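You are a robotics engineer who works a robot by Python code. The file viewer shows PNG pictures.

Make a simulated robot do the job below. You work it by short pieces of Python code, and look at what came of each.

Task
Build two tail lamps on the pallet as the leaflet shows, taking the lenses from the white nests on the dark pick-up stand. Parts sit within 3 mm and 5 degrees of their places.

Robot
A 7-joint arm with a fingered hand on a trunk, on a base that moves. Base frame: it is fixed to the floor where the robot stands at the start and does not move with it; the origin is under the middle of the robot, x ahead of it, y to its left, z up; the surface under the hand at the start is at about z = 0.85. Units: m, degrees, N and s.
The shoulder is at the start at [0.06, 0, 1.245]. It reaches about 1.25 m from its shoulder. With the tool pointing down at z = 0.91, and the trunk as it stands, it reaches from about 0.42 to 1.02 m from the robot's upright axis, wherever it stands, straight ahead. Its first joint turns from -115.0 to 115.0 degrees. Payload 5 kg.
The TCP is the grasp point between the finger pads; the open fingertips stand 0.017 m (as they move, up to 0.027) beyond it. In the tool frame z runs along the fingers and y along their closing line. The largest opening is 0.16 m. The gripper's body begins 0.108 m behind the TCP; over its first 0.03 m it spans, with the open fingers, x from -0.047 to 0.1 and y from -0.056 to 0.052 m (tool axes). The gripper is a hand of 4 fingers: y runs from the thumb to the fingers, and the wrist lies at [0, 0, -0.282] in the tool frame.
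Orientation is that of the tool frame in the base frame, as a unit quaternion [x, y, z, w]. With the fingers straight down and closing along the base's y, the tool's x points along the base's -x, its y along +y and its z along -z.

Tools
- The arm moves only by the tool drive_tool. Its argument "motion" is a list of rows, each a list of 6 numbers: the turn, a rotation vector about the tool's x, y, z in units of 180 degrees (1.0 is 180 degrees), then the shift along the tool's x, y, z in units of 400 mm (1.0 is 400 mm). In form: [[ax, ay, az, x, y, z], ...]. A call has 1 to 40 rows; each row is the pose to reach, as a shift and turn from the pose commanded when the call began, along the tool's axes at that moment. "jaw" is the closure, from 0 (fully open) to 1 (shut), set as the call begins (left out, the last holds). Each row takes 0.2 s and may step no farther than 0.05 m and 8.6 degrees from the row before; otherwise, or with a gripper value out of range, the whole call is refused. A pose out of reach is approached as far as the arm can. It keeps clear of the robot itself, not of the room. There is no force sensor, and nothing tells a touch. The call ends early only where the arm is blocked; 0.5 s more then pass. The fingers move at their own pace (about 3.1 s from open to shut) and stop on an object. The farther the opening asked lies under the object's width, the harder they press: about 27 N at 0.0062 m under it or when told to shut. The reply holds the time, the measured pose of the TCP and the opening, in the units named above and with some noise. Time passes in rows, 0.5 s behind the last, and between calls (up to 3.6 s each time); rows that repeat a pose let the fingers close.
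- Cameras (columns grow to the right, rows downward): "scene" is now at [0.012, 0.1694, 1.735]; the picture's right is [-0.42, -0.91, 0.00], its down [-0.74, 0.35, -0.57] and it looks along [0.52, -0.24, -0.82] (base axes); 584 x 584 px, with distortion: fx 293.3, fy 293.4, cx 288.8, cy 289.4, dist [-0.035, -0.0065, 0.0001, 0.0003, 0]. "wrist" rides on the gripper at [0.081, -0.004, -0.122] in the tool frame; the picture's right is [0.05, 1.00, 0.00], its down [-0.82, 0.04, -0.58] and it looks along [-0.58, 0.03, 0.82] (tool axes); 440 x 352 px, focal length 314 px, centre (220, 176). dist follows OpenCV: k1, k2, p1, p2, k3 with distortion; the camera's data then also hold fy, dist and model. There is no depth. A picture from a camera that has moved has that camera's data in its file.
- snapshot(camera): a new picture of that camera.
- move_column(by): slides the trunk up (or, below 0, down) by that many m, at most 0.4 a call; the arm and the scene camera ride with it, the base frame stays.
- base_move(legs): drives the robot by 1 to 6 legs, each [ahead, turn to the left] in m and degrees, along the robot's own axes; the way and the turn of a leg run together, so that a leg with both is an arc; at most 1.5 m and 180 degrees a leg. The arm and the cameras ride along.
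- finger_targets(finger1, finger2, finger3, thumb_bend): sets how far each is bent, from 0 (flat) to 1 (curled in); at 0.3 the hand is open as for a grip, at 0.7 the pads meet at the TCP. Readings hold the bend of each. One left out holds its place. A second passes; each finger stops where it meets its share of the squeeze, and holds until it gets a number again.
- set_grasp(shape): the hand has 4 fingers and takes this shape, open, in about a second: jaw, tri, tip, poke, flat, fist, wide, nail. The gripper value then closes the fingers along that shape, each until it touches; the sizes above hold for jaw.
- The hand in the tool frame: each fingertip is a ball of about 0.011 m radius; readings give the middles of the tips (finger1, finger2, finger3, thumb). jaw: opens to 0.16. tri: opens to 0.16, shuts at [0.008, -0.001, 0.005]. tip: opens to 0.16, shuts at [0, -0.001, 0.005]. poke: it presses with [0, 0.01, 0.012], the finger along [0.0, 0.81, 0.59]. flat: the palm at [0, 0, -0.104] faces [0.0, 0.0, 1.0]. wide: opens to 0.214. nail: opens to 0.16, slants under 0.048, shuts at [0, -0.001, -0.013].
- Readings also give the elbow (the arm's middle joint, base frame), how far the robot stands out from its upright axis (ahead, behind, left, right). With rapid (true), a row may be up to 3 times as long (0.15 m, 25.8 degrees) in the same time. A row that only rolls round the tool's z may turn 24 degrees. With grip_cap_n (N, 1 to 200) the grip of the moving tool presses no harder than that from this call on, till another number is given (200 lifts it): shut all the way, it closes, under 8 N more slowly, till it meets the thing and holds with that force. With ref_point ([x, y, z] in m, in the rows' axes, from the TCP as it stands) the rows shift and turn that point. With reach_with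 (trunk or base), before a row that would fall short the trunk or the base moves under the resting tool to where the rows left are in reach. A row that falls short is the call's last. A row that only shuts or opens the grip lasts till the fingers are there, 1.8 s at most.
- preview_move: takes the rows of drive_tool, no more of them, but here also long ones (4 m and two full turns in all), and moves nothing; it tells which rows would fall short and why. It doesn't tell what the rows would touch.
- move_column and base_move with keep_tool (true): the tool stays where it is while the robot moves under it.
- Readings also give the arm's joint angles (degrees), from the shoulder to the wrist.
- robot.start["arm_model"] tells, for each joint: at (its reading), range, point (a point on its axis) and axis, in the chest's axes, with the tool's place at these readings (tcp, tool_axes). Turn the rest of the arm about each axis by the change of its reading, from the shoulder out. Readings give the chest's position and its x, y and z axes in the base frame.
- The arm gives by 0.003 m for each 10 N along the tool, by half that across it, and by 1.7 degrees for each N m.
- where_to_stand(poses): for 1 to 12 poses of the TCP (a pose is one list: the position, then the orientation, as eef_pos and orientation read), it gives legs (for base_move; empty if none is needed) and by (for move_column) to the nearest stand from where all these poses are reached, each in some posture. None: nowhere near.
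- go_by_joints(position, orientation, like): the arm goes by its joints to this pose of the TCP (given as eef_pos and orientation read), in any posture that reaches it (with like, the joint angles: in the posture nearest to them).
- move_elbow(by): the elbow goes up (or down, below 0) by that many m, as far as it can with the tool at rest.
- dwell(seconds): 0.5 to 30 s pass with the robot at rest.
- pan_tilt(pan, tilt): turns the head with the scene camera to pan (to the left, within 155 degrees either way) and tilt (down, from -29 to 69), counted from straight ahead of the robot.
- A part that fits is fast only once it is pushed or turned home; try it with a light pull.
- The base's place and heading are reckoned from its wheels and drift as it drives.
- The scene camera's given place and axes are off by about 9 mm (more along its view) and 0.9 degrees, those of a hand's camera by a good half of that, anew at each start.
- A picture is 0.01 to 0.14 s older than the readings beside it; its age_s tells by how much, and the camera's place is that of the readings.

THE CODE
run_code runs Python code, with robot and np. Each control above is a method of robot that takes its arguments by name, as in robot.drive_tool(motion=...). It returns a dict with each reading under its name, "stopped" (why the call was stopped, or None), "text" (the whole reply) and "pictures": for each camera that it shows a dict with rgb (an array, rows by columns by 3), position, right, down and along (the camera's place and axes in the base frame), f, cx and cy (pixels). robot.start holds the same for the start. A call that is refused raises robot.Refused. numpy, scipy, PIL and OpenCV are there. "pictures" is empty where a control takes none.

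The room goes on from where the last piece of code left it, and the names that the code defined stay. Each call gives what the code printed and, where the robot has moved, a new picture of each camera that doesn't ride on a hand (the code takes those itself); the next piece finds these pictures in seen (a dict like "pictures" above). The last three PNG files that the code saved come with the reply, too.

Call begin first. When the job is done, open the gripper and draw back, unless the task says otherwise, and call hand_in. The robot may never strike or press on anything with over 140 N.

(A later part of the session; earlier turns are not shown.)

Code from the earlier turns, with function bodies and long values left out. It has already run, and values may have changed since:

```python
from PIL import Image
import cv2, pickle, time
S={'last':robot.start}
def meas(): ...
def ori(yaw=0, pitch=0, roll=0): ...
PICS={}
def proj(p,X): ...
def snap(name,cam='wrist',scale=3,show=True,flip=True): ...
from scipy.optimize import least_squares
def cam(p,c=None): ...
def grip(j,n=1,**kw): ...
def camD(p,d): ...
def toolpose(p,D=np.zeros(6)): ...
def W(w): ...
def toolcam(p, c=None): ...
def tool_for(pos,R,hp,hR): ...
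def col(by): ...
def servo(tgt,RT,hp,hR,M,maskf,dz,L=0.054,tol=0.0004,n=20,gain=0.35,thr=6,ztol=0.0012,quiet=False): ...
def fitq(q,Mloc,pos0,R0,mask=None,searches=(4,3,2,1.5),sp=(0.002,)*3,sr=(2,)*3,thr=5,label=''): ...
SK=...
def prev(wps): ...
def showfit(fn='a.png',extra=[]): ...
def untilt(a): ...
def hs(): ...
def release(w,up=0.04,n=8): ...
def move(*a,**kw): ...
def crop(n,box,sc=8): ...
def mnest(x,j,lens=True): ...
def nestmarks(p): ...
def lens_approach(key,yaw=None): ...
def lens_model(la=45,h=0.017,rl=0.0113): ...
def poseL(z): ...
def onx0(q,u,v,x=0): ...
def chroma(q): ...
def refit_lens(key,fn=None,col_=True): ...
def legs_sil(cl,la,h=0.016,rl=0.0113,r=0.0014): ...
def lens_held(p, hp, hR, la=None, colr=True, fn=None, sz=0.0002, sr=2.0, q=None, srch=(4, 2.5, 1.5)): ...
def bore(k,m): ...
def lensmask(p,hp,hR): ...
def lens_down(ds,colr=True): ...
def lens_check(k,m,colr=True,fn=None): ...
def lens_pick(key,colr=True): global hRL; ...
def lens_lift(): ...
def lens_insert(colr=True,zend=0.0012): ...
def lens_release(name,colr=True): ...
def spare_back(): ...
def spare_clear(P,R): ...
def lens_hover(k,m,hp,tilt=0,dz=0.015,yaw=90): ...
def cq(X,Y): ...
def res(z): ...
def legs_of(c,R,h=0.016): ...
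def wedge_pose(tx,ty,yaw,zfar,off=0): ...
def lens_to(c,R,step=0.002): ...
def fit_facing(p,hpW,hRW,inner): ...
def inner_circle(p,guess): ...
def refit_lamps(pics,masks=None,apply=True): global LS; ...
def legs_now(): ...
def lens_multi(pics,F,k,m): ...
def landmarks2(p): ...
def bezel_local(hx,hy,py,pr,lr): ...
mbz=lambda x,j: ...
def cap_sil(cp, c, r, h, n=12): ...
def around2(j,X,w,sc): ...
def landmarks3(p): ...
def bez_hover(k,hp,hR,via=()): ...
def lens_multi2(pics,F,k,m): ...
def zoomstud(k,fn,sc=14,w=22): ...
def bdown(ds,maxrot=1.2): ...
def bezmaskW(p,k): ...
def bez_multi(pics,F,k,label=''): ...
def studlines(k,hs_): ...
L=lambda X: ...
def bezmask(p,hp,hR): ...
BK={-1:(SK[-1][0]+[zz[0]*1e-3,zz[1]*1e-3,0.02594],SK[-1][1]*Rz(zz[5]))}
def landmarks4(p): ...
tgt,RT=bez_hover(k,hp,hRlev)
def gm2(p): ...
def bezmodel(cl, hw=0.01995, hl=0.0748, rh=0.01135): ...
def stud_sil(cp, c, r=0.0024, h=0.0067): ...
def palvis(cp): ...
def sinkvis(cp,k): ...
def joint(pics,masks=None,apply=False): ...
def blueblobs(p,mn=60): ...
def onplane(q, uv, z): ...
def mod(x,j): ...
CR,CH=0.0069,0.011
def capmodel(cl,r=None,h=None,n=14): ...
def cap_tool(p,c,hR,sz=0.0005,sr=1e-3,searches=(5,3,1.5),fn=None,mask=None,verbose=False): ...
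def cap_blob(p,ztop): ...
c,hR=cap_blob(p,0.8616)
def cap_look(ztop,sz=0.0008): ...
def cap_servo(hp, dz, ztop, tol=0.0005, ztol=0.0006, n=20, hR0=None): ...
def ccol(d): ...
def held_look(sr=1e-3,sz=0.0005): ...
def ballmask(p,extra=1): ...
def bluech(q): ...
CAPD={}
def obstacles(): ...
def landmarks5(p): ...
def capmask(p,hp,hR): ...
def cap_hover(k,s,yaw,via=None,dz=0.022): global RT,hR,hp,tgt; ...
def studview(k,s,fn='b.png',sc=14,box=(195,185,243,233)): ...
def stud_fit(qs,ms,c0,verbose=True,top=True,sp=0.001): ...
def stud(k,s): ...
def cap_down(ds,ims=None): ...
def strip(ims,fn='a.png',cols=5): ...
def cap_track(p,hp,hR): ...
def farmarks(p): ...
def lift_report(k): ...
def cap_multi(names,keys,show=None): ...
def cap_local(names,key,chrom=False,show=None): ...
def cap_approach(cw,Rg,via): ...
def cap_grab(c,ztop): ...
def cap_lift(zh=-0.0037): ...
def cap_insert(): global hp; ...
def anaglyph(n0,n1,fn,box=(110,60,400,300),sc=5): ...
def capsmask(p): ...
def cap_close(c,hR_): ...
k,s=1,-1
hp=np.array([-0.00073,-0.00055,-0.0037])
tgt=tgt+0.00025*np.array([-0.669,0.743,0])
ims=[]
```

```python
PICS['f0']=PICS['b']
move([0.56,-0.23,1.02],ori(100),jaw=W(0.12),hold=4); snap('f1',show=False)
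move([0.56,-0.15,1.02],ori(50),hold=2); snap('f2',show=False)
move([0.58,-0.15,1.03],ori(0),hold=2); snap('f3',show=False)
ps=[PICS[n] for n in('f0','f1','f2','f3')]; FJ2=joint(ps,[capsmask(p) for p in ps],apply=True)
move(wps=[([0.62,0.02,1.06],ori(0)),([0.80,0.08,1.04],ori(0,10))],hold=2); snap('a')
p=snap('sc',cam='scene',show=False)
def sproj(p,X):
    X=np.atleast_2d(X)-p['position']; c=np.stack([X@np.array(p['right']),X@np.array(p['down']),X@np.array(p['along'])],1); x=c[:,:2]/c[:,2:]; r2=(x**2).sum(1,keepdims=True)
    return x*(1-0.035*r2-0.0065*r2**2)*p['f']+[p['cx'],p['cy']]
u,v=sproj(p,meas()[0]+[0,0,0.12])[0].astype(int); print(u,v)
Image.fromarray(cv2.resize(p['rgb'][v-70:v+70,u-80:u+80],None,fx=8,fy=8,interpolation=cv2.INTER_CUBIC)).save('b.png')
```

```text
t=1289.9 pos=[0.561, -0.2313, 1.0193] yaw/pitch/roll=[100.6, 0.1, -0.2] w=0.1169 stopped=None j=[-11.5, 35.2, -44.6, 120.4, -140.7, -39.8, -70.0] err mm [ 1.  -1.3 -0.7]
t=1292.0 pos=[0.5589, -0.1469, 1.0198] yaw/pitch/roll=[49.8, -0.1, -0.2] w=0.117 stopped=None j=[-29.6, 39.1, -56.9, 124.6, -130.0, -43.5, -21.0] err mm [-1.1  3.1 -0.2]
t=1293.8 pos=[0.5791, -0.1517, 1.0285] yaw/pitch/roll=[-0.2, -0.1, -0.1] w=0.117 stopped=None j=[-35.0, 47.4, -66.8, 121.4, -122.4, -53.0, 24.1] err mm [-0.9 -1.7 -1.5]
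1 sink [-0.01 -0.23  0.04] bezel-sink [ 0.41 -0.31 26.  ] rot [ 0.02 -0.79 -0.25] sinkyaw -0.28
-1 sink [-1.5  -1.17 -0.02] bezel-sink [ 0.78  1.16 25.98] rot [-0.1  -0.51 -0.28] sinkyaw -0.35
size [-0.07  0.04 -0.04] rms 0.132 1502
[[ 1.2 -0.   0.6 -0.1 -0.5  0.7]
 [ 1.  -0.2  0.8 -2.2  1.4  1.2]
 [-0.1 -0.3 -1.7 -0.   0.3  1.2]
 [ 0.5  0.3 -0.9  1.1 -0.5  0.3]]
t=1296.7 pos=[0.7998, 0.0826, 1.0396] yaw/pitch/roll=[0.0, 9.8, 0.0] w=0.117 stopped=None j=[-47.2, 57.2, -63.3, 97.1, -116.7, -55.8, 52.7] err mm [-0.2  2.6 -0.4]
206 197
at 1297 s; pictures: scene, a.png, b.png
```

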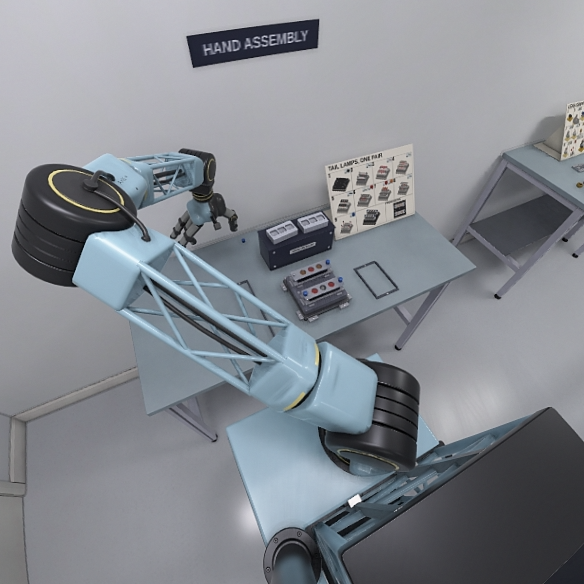

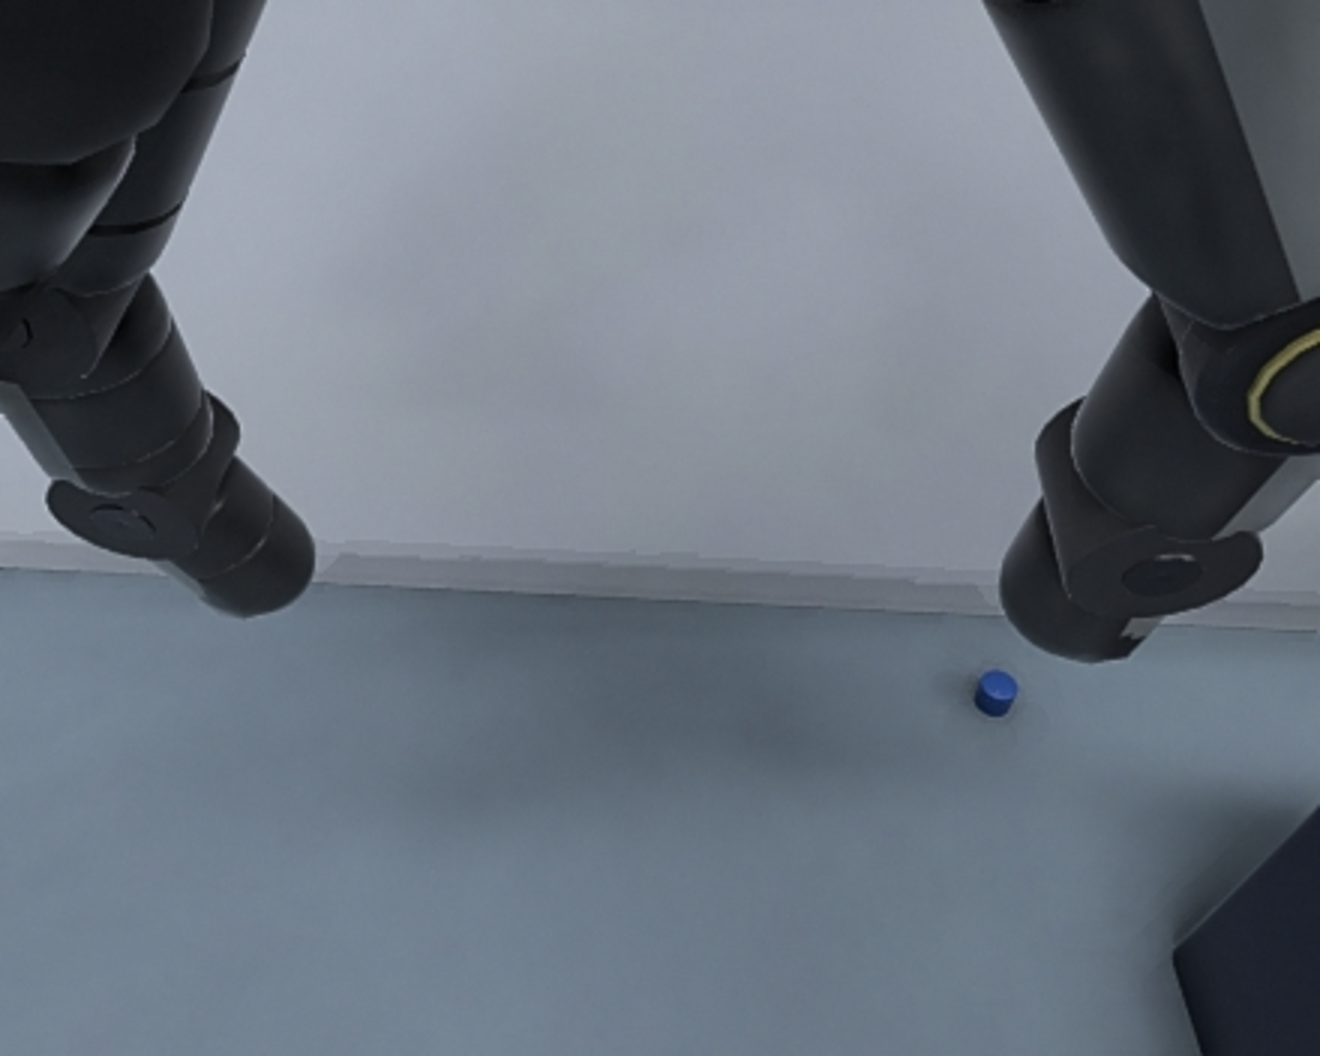

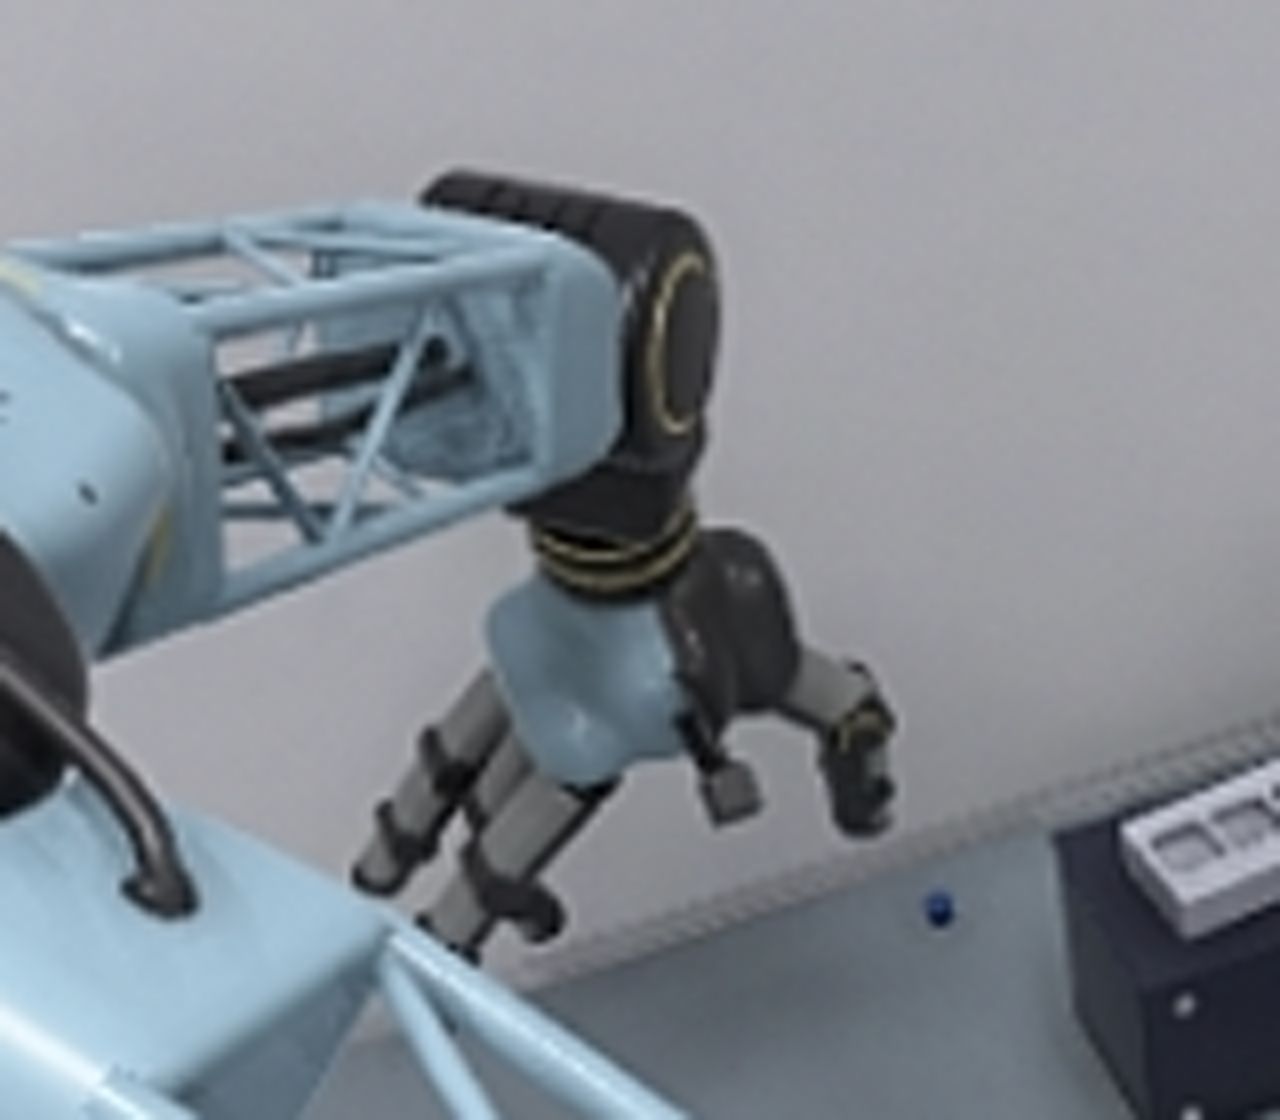

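```python
for k_ in(1,-1): SK[k_]=(np.r_[BK[k_][0][:2]+([-0.0003,0.0002] if k_==1 else [0.0003,0]),SK[k_][0][2]],SK[k_][1])
p=PICS['a']; q=cam(p); print([np.round(onplane(q,b,0.856),4) for b in blueblobs(p)])
def px(u,v,sc=3): return np.array([440-u/sc,352-v/sc])
for uv in((400,587),(700,602),(990,615),(1300,631)): print('edge',np.round(onplane(q,px(*uv),0.8505),4))
print('stand corner at z=.97',np.round(onplane(q,px(1173,953),0.97),4),'at table',np.round(onplane(q,px(1173,953),0.8505),4))
PICS['z0']=p
wps=[([0.86,0.0,1.02],ori(0,12))]; print(prev(wps+[([0.9065,-0.0443,0.857],ori(0,12))])[:100])
move(wps=wps,hold=2); snap('a')
```

```text
[array([ 0.9096, -0.0461,  0.856 ])]
edge [0.9529 0.1981 0.8505]
edge [0.9518 0.0694 0.8505]
edge [ 0.9515 -0.0524  0.8505]
edge [ 0.95   -0.1796  0.8505]
stand corner at z=.97 [ 0.7661 -0.0207  0.97  ] at table [ 0.8145 -0.083   0.8505]
every row is in reach
fingertips at the last pose, as now bent (base frame): [[0.874, 0.078, 0.865],
t=1297.9 pos=[0.8594, 0.0003, 1.0169] yaw/pitch/roll=[0.1, 11.8, -0.1] w=0.1171 stopped=None j=[-36.3, 61.1, -60.6, 89.5, -113.9, -55.7, 47.7] err mm [-0.6  0.3 -3.1]
at 1298 s; pictures: scene, a.png
```

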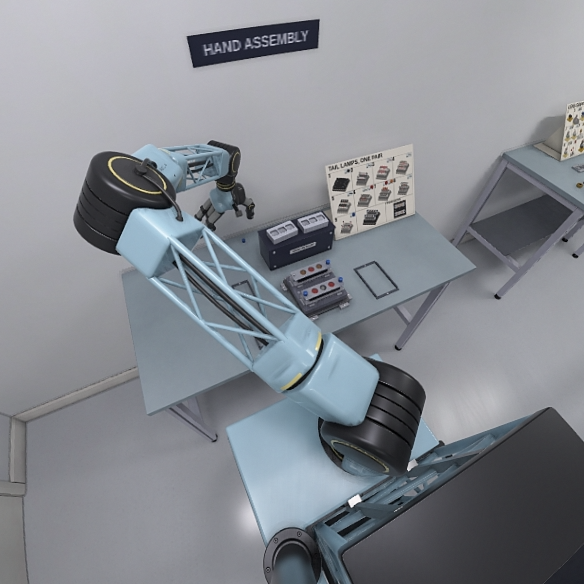

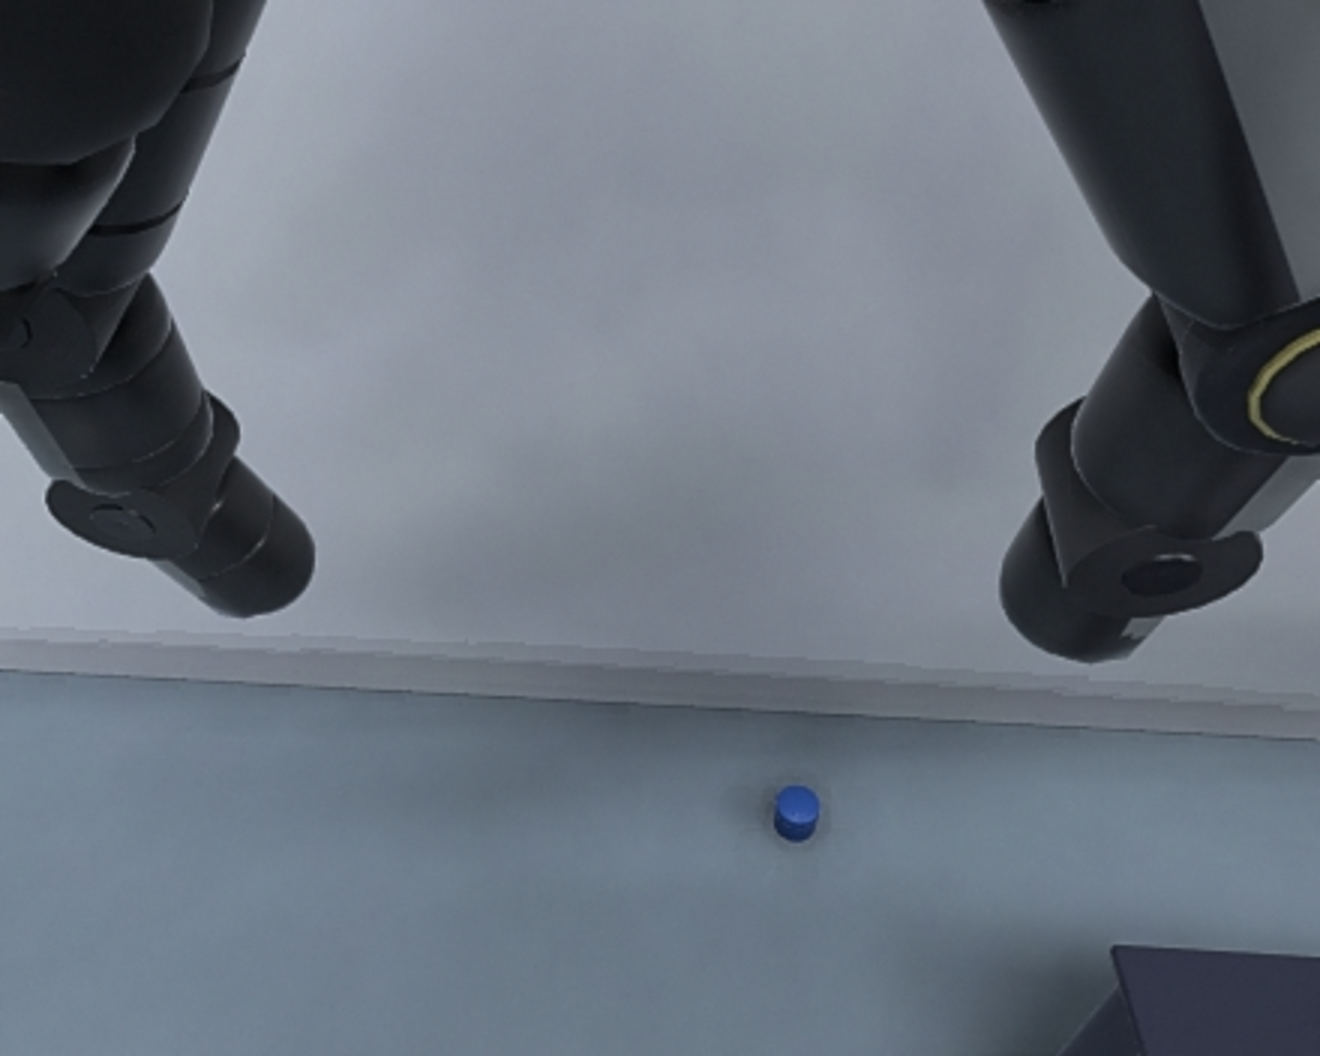

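```python
p=PICS['a']; q=cam(p); cw=[onplane(q,b,0.856) for b in blueblobs(p)][0]; print(np.round(cw,4))
print('stand top corner',np.round(onplane(q,px(1112,947),0.97),4),np.round(onplane(q,px(1140,1050),0.97),4))
qt=toolcam(p)
def ontool(uv,x):
    o=least_squares(lambda v:proj(qt,np.array([[x,v[0],v[1]]]))[0]-uv,[0,0]); return np.round(np.r_[x,o.x],4)
for nm,uv,xs in(('thumb knuckle low',(920,603),(0.015,0.02)),('thumb knuckle centre',(918,560),(0.015,0.02)),('finger knuckle low',(400,571),(0.012,0.016)),('finger knuckle centre',(385,537),(0.012,0.016))):
    print(nm,[ontool(px(*uv),x) for x in xs])
for y in(0,20,35,50):
    Rg=ori(y,12); P=stud(1,1)+[0,0,0.007]; print(y,prev([([0.75,0.03,1.04],ori(0,12)),(P+[0,0,.08],Rg),(P,Rg)])[:70].split('\n')[0])
```

```text
[ 0.9086 -0.0447  0.856 ]
stand top corner [ 0.8182 -0.0799  0.97  ] [ 0.8022 -0.0795  0.97  ]
thumb knuckle low [array([ 0.015 , -0.0407, -0.0128]), array([ 0.02  , -0.0383, -0.0211])]
thumb knuckle centre [array([ 0.015 , -0.0379, -0.0242]), array([ 0.02  , -0.0357, -0.0316])]
finger knuckle low [array([ 0.012 ,  0.0377, -0.0108]), array([ 0.016 ,  0.0353, -0.0172])]
finger knuckle centre [array([ 0.012 ,  0.0378, -0.02  ]), array([ 0.016 ,  0.0354, -0.0259])]
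0 every row is in reach
20 every row is in reach
35 every row is in reach
50 every row is in reach
at 1298 s; pictures: scene
```

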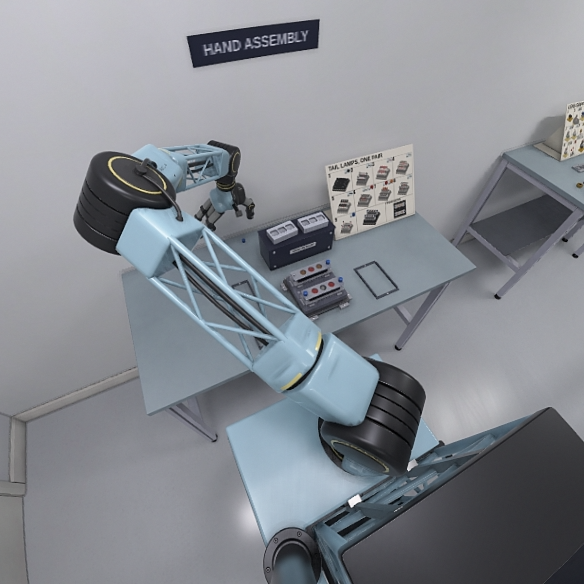

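```python
HPC=np.array([-0.0005,-0.0013,-0.0042]); Rg=ori(0,12)
r=grip(W(0.016),9,grip_cap_n=200); print(r['width'])
ok,c=cap_approach(np.r_[cw[:2],0.8616],Rg,[([0.895,-0.04,1.0],Rg)])
snap('a'); print(meas()[0],S['last']['fingertips'])
```

```text
0.0157
t=1304.1 pos=[0.908, -0.0437, 0.8821] yaw/pitch/roll=[0.0, 11.8, -0.2] w=0.0157 stopped=None j=[-26.7, 72.9, -54.0, 79.0, -107.6, -51.3, 45.2] err mm [-1.  -0.3  2.7]
0.0157
blob [ 0.9102 -0.0445  0.8616]
 servo 0 [-0.35 -1.93 12.91] cap [ 0.9081 -0.0441  0.8612]
 servo 2 [ 1.03 -0.36 -0.59] cap [ 0.9077 -0.0443  0.8604]
tilt [-0.11  0.18 -0.01]
0.0094
 servo 0 [ 1.02 -0.34  5.45] cap [ 0.9075 -0.0444  0.8605]
 servo 9 [-0.4   0.2  -0.63] cap [ 0.9085 -0.0433  0.8614]
[ 0.21 -1.49  1.14]
[ 0.9083 -0.0418  0.8607] [[0.0299, 0.1254, -0.0144], [-0.0005, 0.0151, -0.0118], [-0.0299, 0.1242, -0.0142], [0.0, -0.0167, -0.0141]]
at 1312 s; pictures: scene, a.png
```

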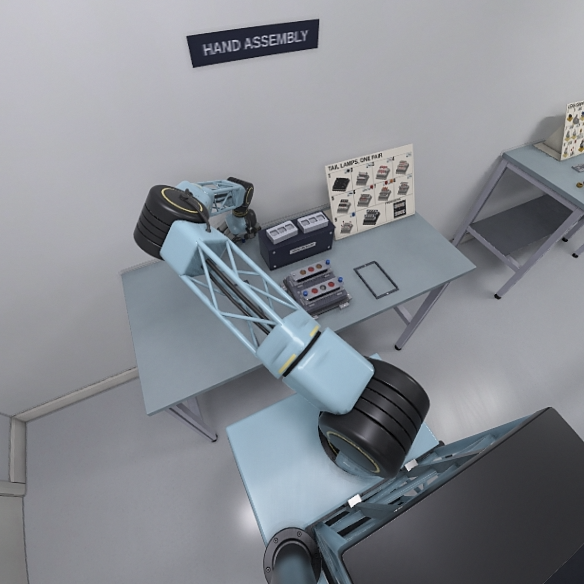

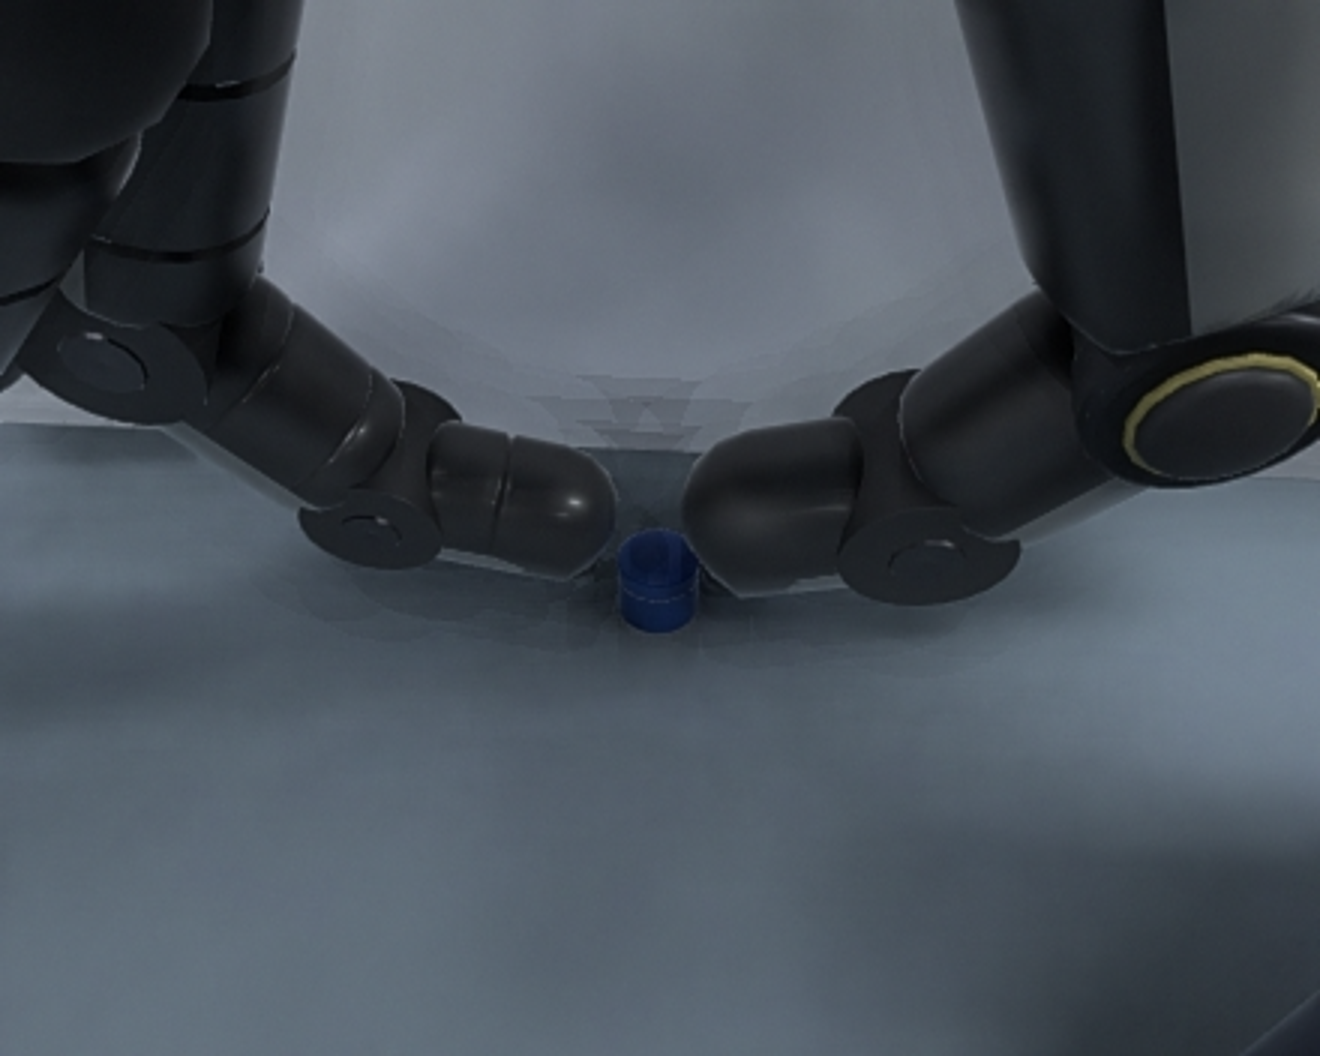

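```python
ims=[crop('a',(185,160,255,225),6)]
for d in(-0.0019,)*3:
    ccol(d); p=snap('t',show=False); t,Rt=toolpose(p); c0=Rt.inv().apply(S['capw']-t)
    print(np.round(t,4),np.round(p['tool'][0],4),[np.round(cap_tool(p,c0,Rt.inv(),sz=sz,fn=1,searches=(4,2,1.5))[0]*1e3,2) for sz in(1e-6,0.003)]); ims.append(crop('t',(185,160,255,225),6))
strip(ims); Image.fromarray(S['capim']).save('b.png')
```

```text
[ 0.9073 -0.0445  0.8608] [ 0.9081 -0.0418  0.8604] [array([ 0.37, -1.36, -0.55]), array([-0.78, -1.44,  1.35])]
[ 0.9075 -0.0437  0.8587] [ 0.9083 -0.0426  0.8602] [array([-0.07, -1.51, -2.63]), array([-1.01, -1.45, -1.  ])]
[ 0.9075 -0.0441  0.8559] [ 0.9078 -0.0436  0.856 ] [array([-0.15, -0.59, -5.34]), array([ 1.42, -0.78, -8.09])]
at 1314 s; pictures: scene, a.png, b.png
```

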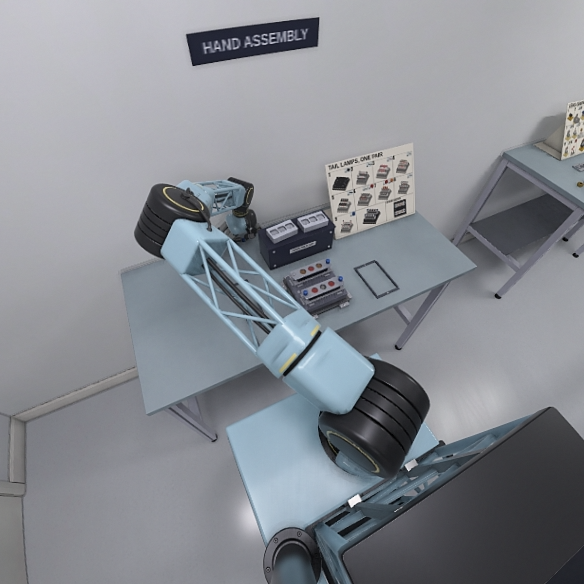

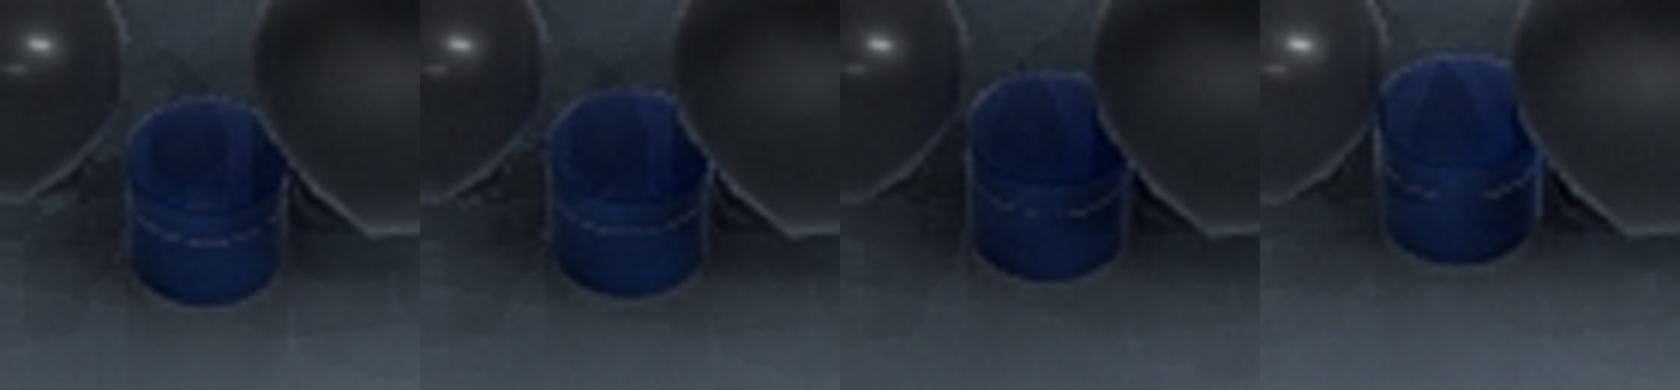

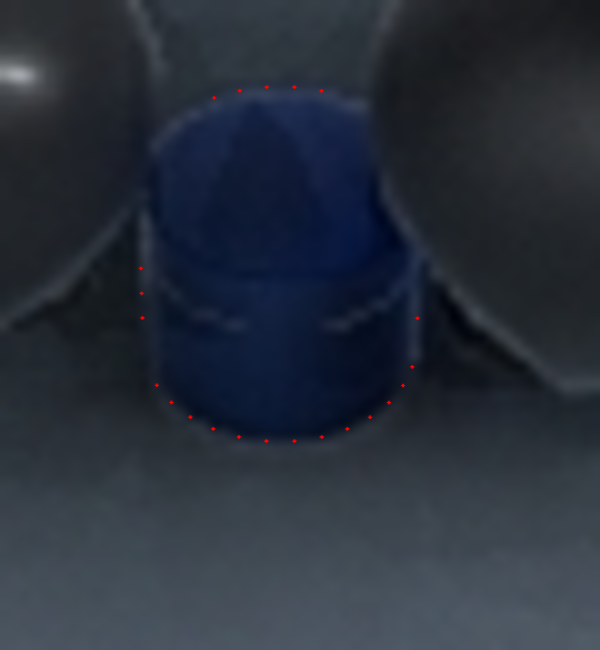

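```python
c=cap_close(np.array([-0.0006,-0.0007,-0.0046]),Rt.inv())
```

```text
0.0057 [[0.0298, 0.1151, -0.0068], [0.0003, 0.0141, -0.0114], [-0.0303, 0.1109, -0.0035], [0.0003, -0.0155, -0.0127]]
[-0.17 -0.62 -4.6 ] 0.0057
[-0.12 -0.55 -4.6 ] 0.0057
[ 0.02 -0.4  -4.6 ] 0.0057
at 1316 s; pictures: scene, a.png
```

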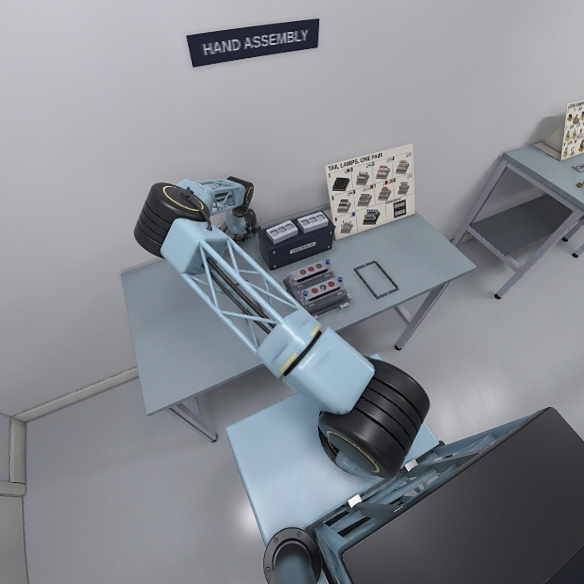

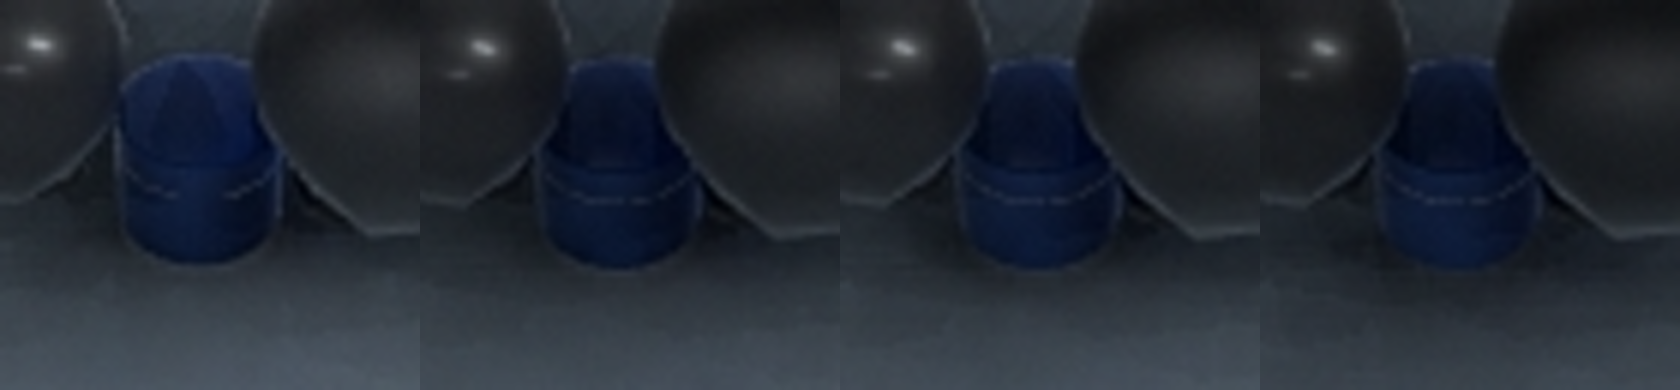

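```python
r=grip(1.0,2,grip_cap_n=6)
move(S['cmd'][0]+[0,0,0.03],step=0.008,verbose=False); col(-S['col']); S['col']=0
move(wps=[(S['cmd'][0]+[-0.005,0.005,0.06],Rg),([0.88,-0.01,1.03],Rg),([0.76,0.06,1.04],Rg),([0.62,0.16,1.0],Rg)],step=0.02,hold=2)
S['hc']=(c,Rg.inv())
for i in range(2):
    p=snap('t',show=False)
    print([np.round(cap_tool(p,c,Rg.inv(),sz=sz,fn=1,searches=(3,1.5))[0]*1e3,2) for sz in(1e-6,0.0005,0.003)])
c2,R2=cap_tool(p,c,Rg.inv(),sz=1e-6,sr=3,fn=1,searches=(3,1.5),verbose=True)
Image.fromarray(np.hstack([S['capim'],crop('t',(190,160,250,225),10)])).save('a.png'); print(S['last']['width'],S['last']['fingertips'])
for y in(0,15,30,45): print(y,spare_clear(stud(1,1)+[0,0,0.007],ori(y,12)))
```

```text
t=1324.4 pos=[0.6214, 0.1586, 1.0002] yaw/pitch/roll=[0.0, 12.1, -0.2] w=0.0053 stopped=None j=[-66.8, 48.1, -62.5, 124.0, -107.9, -39.4, 46.7] err mm [ 1.4 -1.4  0.2]
[array([-0.3 , -0.59, -4.6 ]), array([-0.28, -0.59, -4.63]), array([-0.23, -0.6 , -4.71])]
[array([-0.3 , -0.59, -4.6 ]), array([-0.28, -0.59, -4.63]), array([-0.25, -0.59, -4.69])]
 dpos [-0.14 -0.13 -0.  ] drot [ 0.36 -1.78  0.  ] rms 0.068 19 / 38
0.0053 [[0.0305, 0.094, 0.0051], [0.0003, 0.0141, -0.0114], [-0.0303, 0.095, 0.0035], [0.0003, -0.0155, -0.0127]]
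0 [55.5 62.2]
15 [44.6 64.7]
30 [28.4 64.1]
45 [ 9.8 60.2]
at 1324 s; pictures: scene, a.png
```

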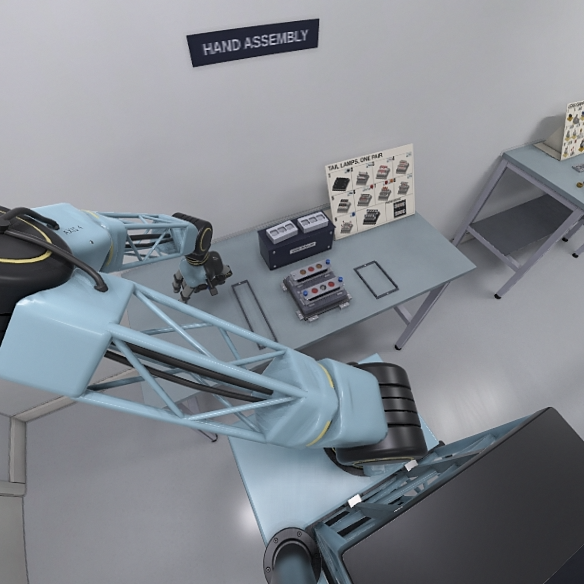

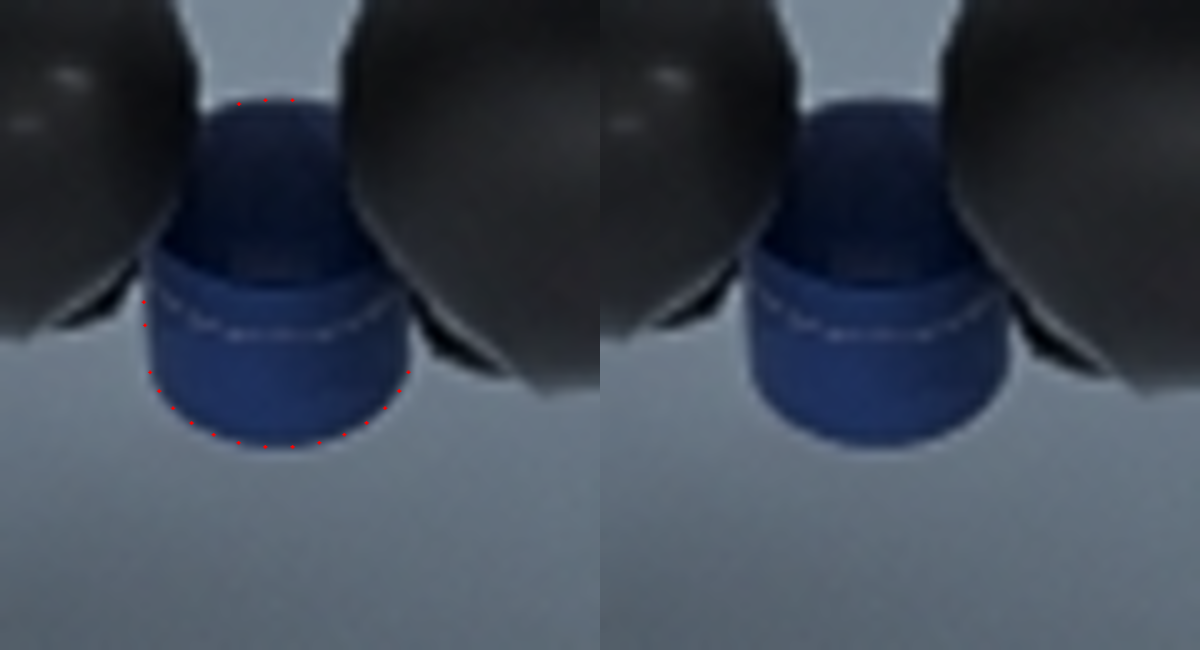

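```python
def cap_hover(k,s,Rg,via=None,dz=0.022):
    global tgt,RT,hp,hR
    hp,hR=S['hc']; RT=Rg*hR; tgt=stud(k,s)+[0,0,CH]
    Pt,_=tool_for(tgt+[0,0,0.04],RT,hp,hR); p0,R0=S['cmd']; z=max(p0[2],1.02)
    print('clear',spare_clear(Pt-[0,0,0.04],Rg),'cap axis',np.round(RT.apply([0,0,1.]),3))
    wps=[(np.r_[p0[:2],z+.001],R0)]+(via or [])+[(np.r_[Pt[:2],z],Rg),(Pt,Rg)]
    t=prev(wps+[(Pt-[0,0,0.04],Rg)])
    if 'every row' not in t: print(t); raise RuntimeError('reach')
    move(wps=wps,step=0.025,hold=1); S['track']=None
    ok,e,a=servo(tgt,RT,hp,hR,landmarks5,capmask,0.032,L=0.0,tol=0.0012,quiet=True)
    if np.degrees(np.hypot(*a[:2]))>0.5: untilt(a)
    ok,e,a=servo(tgt,RT,hp,hR,landmarks5,capmask,dz,L=0.0,tol=0.0008,quiet=True)
    return e,a
cp=toolcam(p)['position']; c=np.array([-0.00028,-0.00059,-0.00463]); c=cp+(c-cp)*(-0.004-cp[2])/(c[2]-cp[2]); print(c)
S['hc']=(c,ori(0,12).inv()); k,s=1,1
e,a=cap_hover(k,s,ori(25,12),dz=0.020)
c,R=cap_tool(S['p'],hp,hR,sz=1e-6,searches=(3,1.5),verbose=True)
showfit(); studview(k,s,sc=18)
q=camD(S['p'],S['F']['D'][0]); m=capsmask(S['p'])|capmask(S['p'],hp,hR)
po=fitq(q,bezmodel(None,0.01988,0.07476,0.0113),*BK[k],mask=m,sp=(.001,.001,1e-6),sr=(1e-3,1e-3,.5),searches=(2,1.5))
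```

```text
[-0.00071246 -0.00056157 -0.004     ]
clear [34.4 65.1] cap axis [-0.  0.  1.]
t=1328.1 pos=[0.5864, -0.1226, 0.9814] yaw/pitch/roll=[25.1, 12.1, 0.1] w=0.0053 stopped=None j=[-27.8, 42.7, -54.8, 128.7, -102.7, -42.9, -19.0] err mm [ 0.1 -0.6 -3. ]
 servo 0 [-1.55 -0.49 37.68] [ 0.15 -0.2  -0.01] end 1.62 0.14 212
 servo 2 [-0.23 -0.75 33.01] [ 0.28 -0.24  0.03] end 0.78 0.15 212
 servo 0 [-0.24 -0.74 33.  ] [ 0.27 -0.24  0.02] end 0.78 0.14 211
 servo 2 [-0.    0.28 20.2 ] [ 0.16 -0.14 -0.09] end 0.28 0.13 208
 dpos [ 0.04 -0.04 -0.  ] drot [ 0. -0. -0.] rms 0.094 19 / 38
 dpos [-0.01 -0.   -0.  ] drot [0.   0.   0.02] rms 0.152 133 / 168
at 1331 s; pictures: scene, a.png, b.png
```

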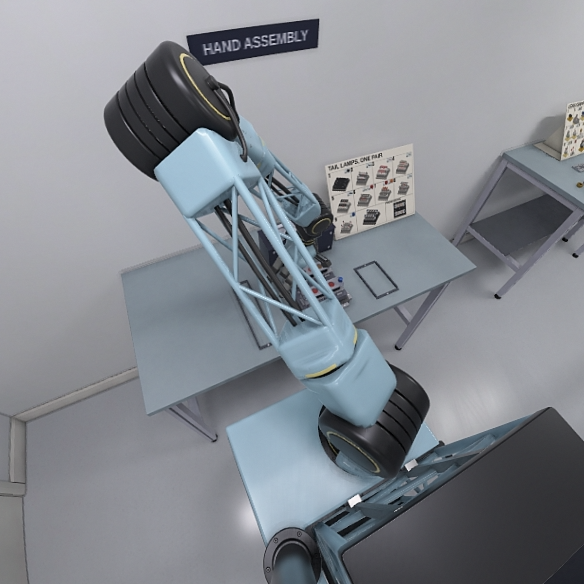

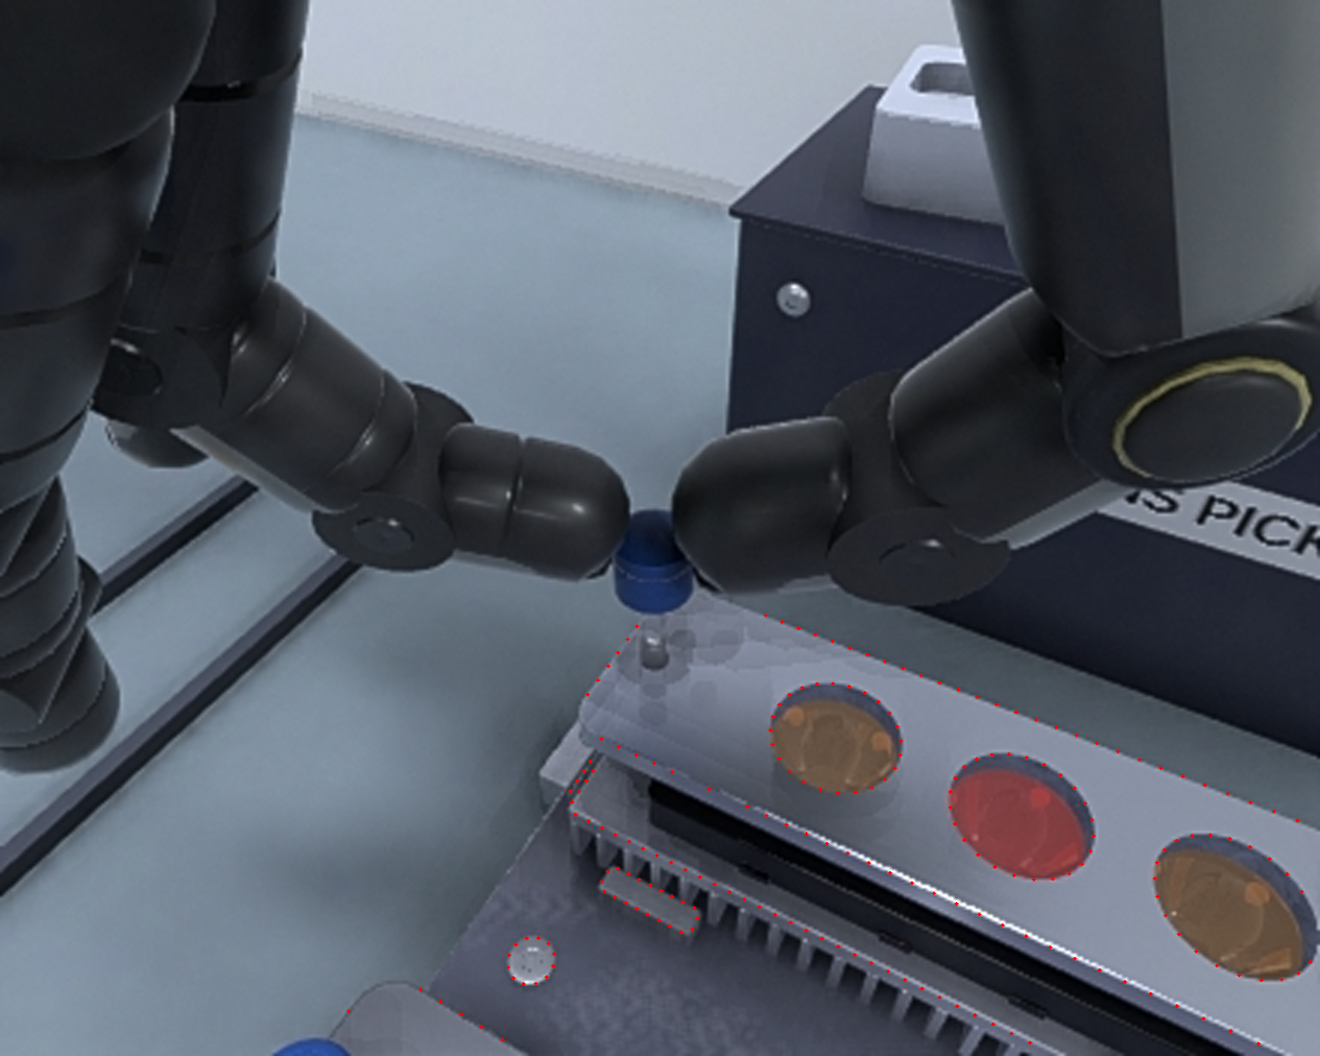

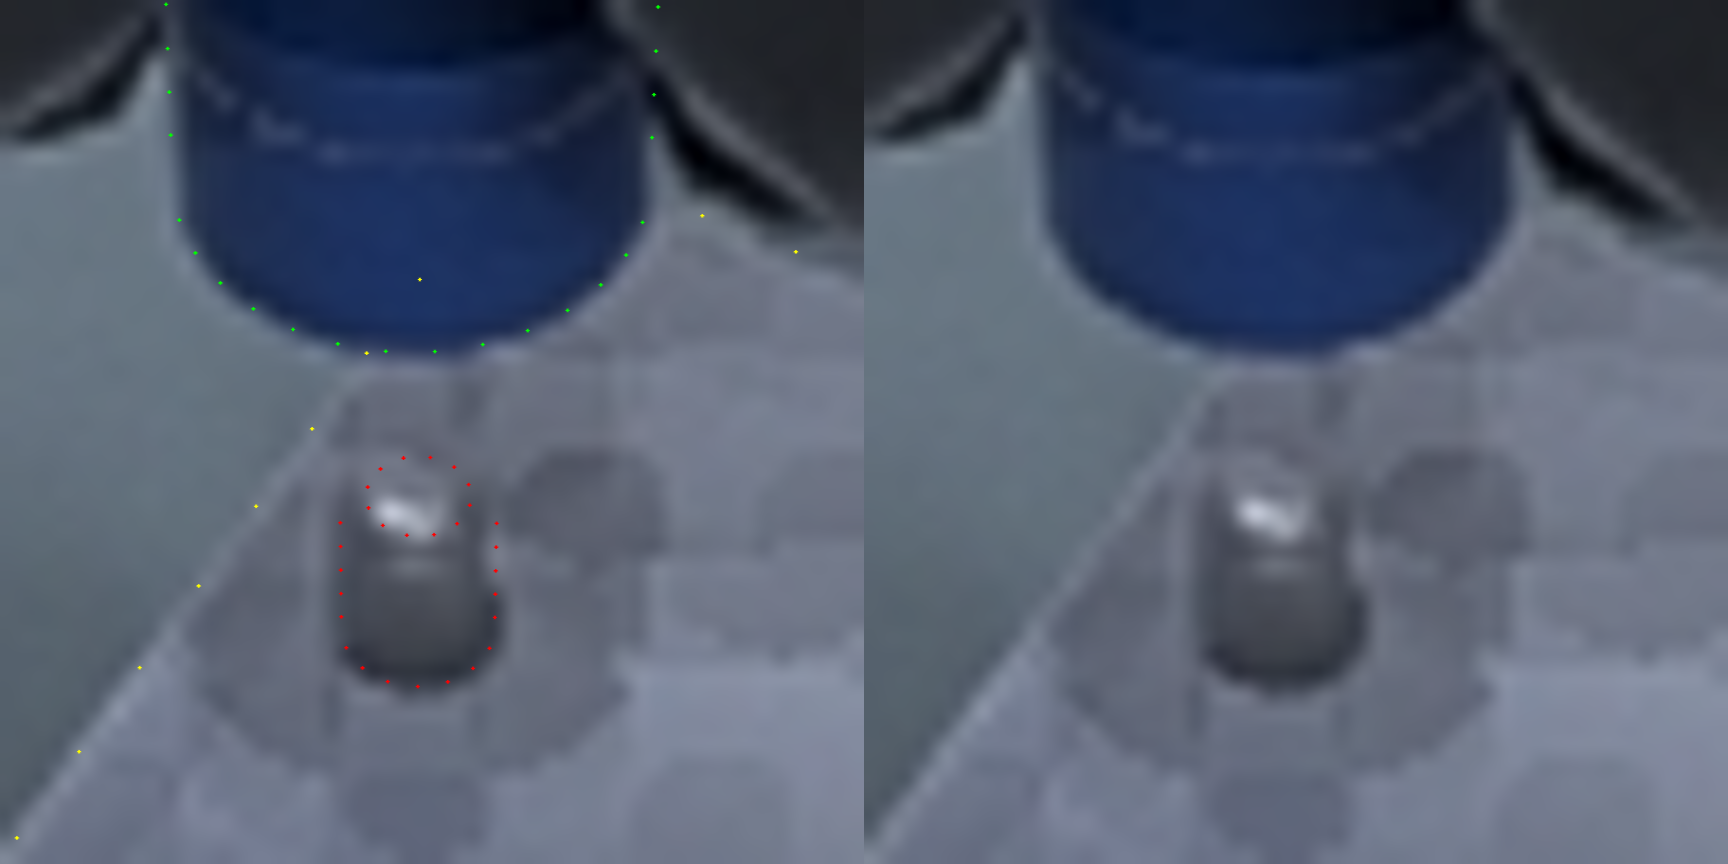

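```python
hp=c; tgt=tgt+0.0003*np.array([-0.42,0.91,0])+0.0001*np.array([0.91,0.42,0])
e=cap_insert()
```

```text
servo 0 [ 0.   -0.1  20.21] [ 0.17 -0.15 -0.08] end 0.1 0.13 208
 servo 10 [-0.09  0.16  9.86] [ 0.08 -0.14  0.35] end 0.18 0.14 202
held [-0.75 -0.58 -4.  ]
 col -1.5 [-0.47 -0.59  8.27] [ 0.1  -0.19  0.4 ] 0.15 201 0.0053 None
      held [-0.68 -0.49 -4.  ] tool e [-0.43 -0.7   8.27] col -1.5
 col -1.5 [-0.38 -0.49  6.53] [ 0.14 -0.14  0.42] 0.15 196 0.0053 None
      held [-0.68 -0.58 -4.  ] tool e [-0.38 -0.51  6.53] col -3.0
 col -1.0 [-0.12 -0.18  5.41] [ 0.11 -0.11  0.35] 0.14 198 0.0053 None
      held [-0.69 -0.55 -4.  ] tool e [-0.11 -0.23  5.41] col -4.0
 col -1.0 [-0.19 -0.17  4.24] [ 0.16 -0.13  0.41] 0.14 193 0.0053 None
      held [-0.64 -0.5  -4.  ] tool e [-0.12 -0.25  4.25] col -5.0
 col -1.0 [-0.04 -0.21  3.01] [ 0.14 -0.1   0.4 ] 0.13 190 0.0053 None
      held [-0.58 -0.56 -4.  ] tool e [ 0.07 -0.21  3.03] col -6.0
 col -1.0 [ 0.01 -0.19  3.06] [ 0.16 -0.12  0.39] 0.13 193 0.0053 None
      held [-0.58 -0.53 -4.  ] tool e [ 0.13 -0.22  3.08] col -7.0
 col -1.0 [ 0.01 -0.04  2.24] [ 0.19 -0.14  0.42] 0.15 189 0.0053 None
      held [-0.63 -0.57 -4.  ] tool e [ 0.06 -0.05  2.25] col -8.0
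 col -1.0 [ 0.37 -0.19  0.82] [ 0.18 -0.09  0.41] 0.14 194 0.0053 None
      held [-0.64 -0.73 -4.  ] tool e [ 0.35 -0.06  0.83] col -9.0
 col -1.0 [-0.03 -0.19  0.43] [ 0.18 -0.09  0.41] 0.13 191 0.0053 None
      held [-0.66 -0.62 -4.  ] tool e [-0.03 -0.16  0.43] col -10.0
 col -1.0 [0.18 0.08 0.16] [ 0.12 -0.16  0.37] 0.14 191 0.0061 None
      held [-0.97 -0.36 -4.  ] tool e [ 0.02 -0.27  0.1 ] col -11.0
stalled, lag 1.3
at 1341 s; pictures: scene, a.png
```

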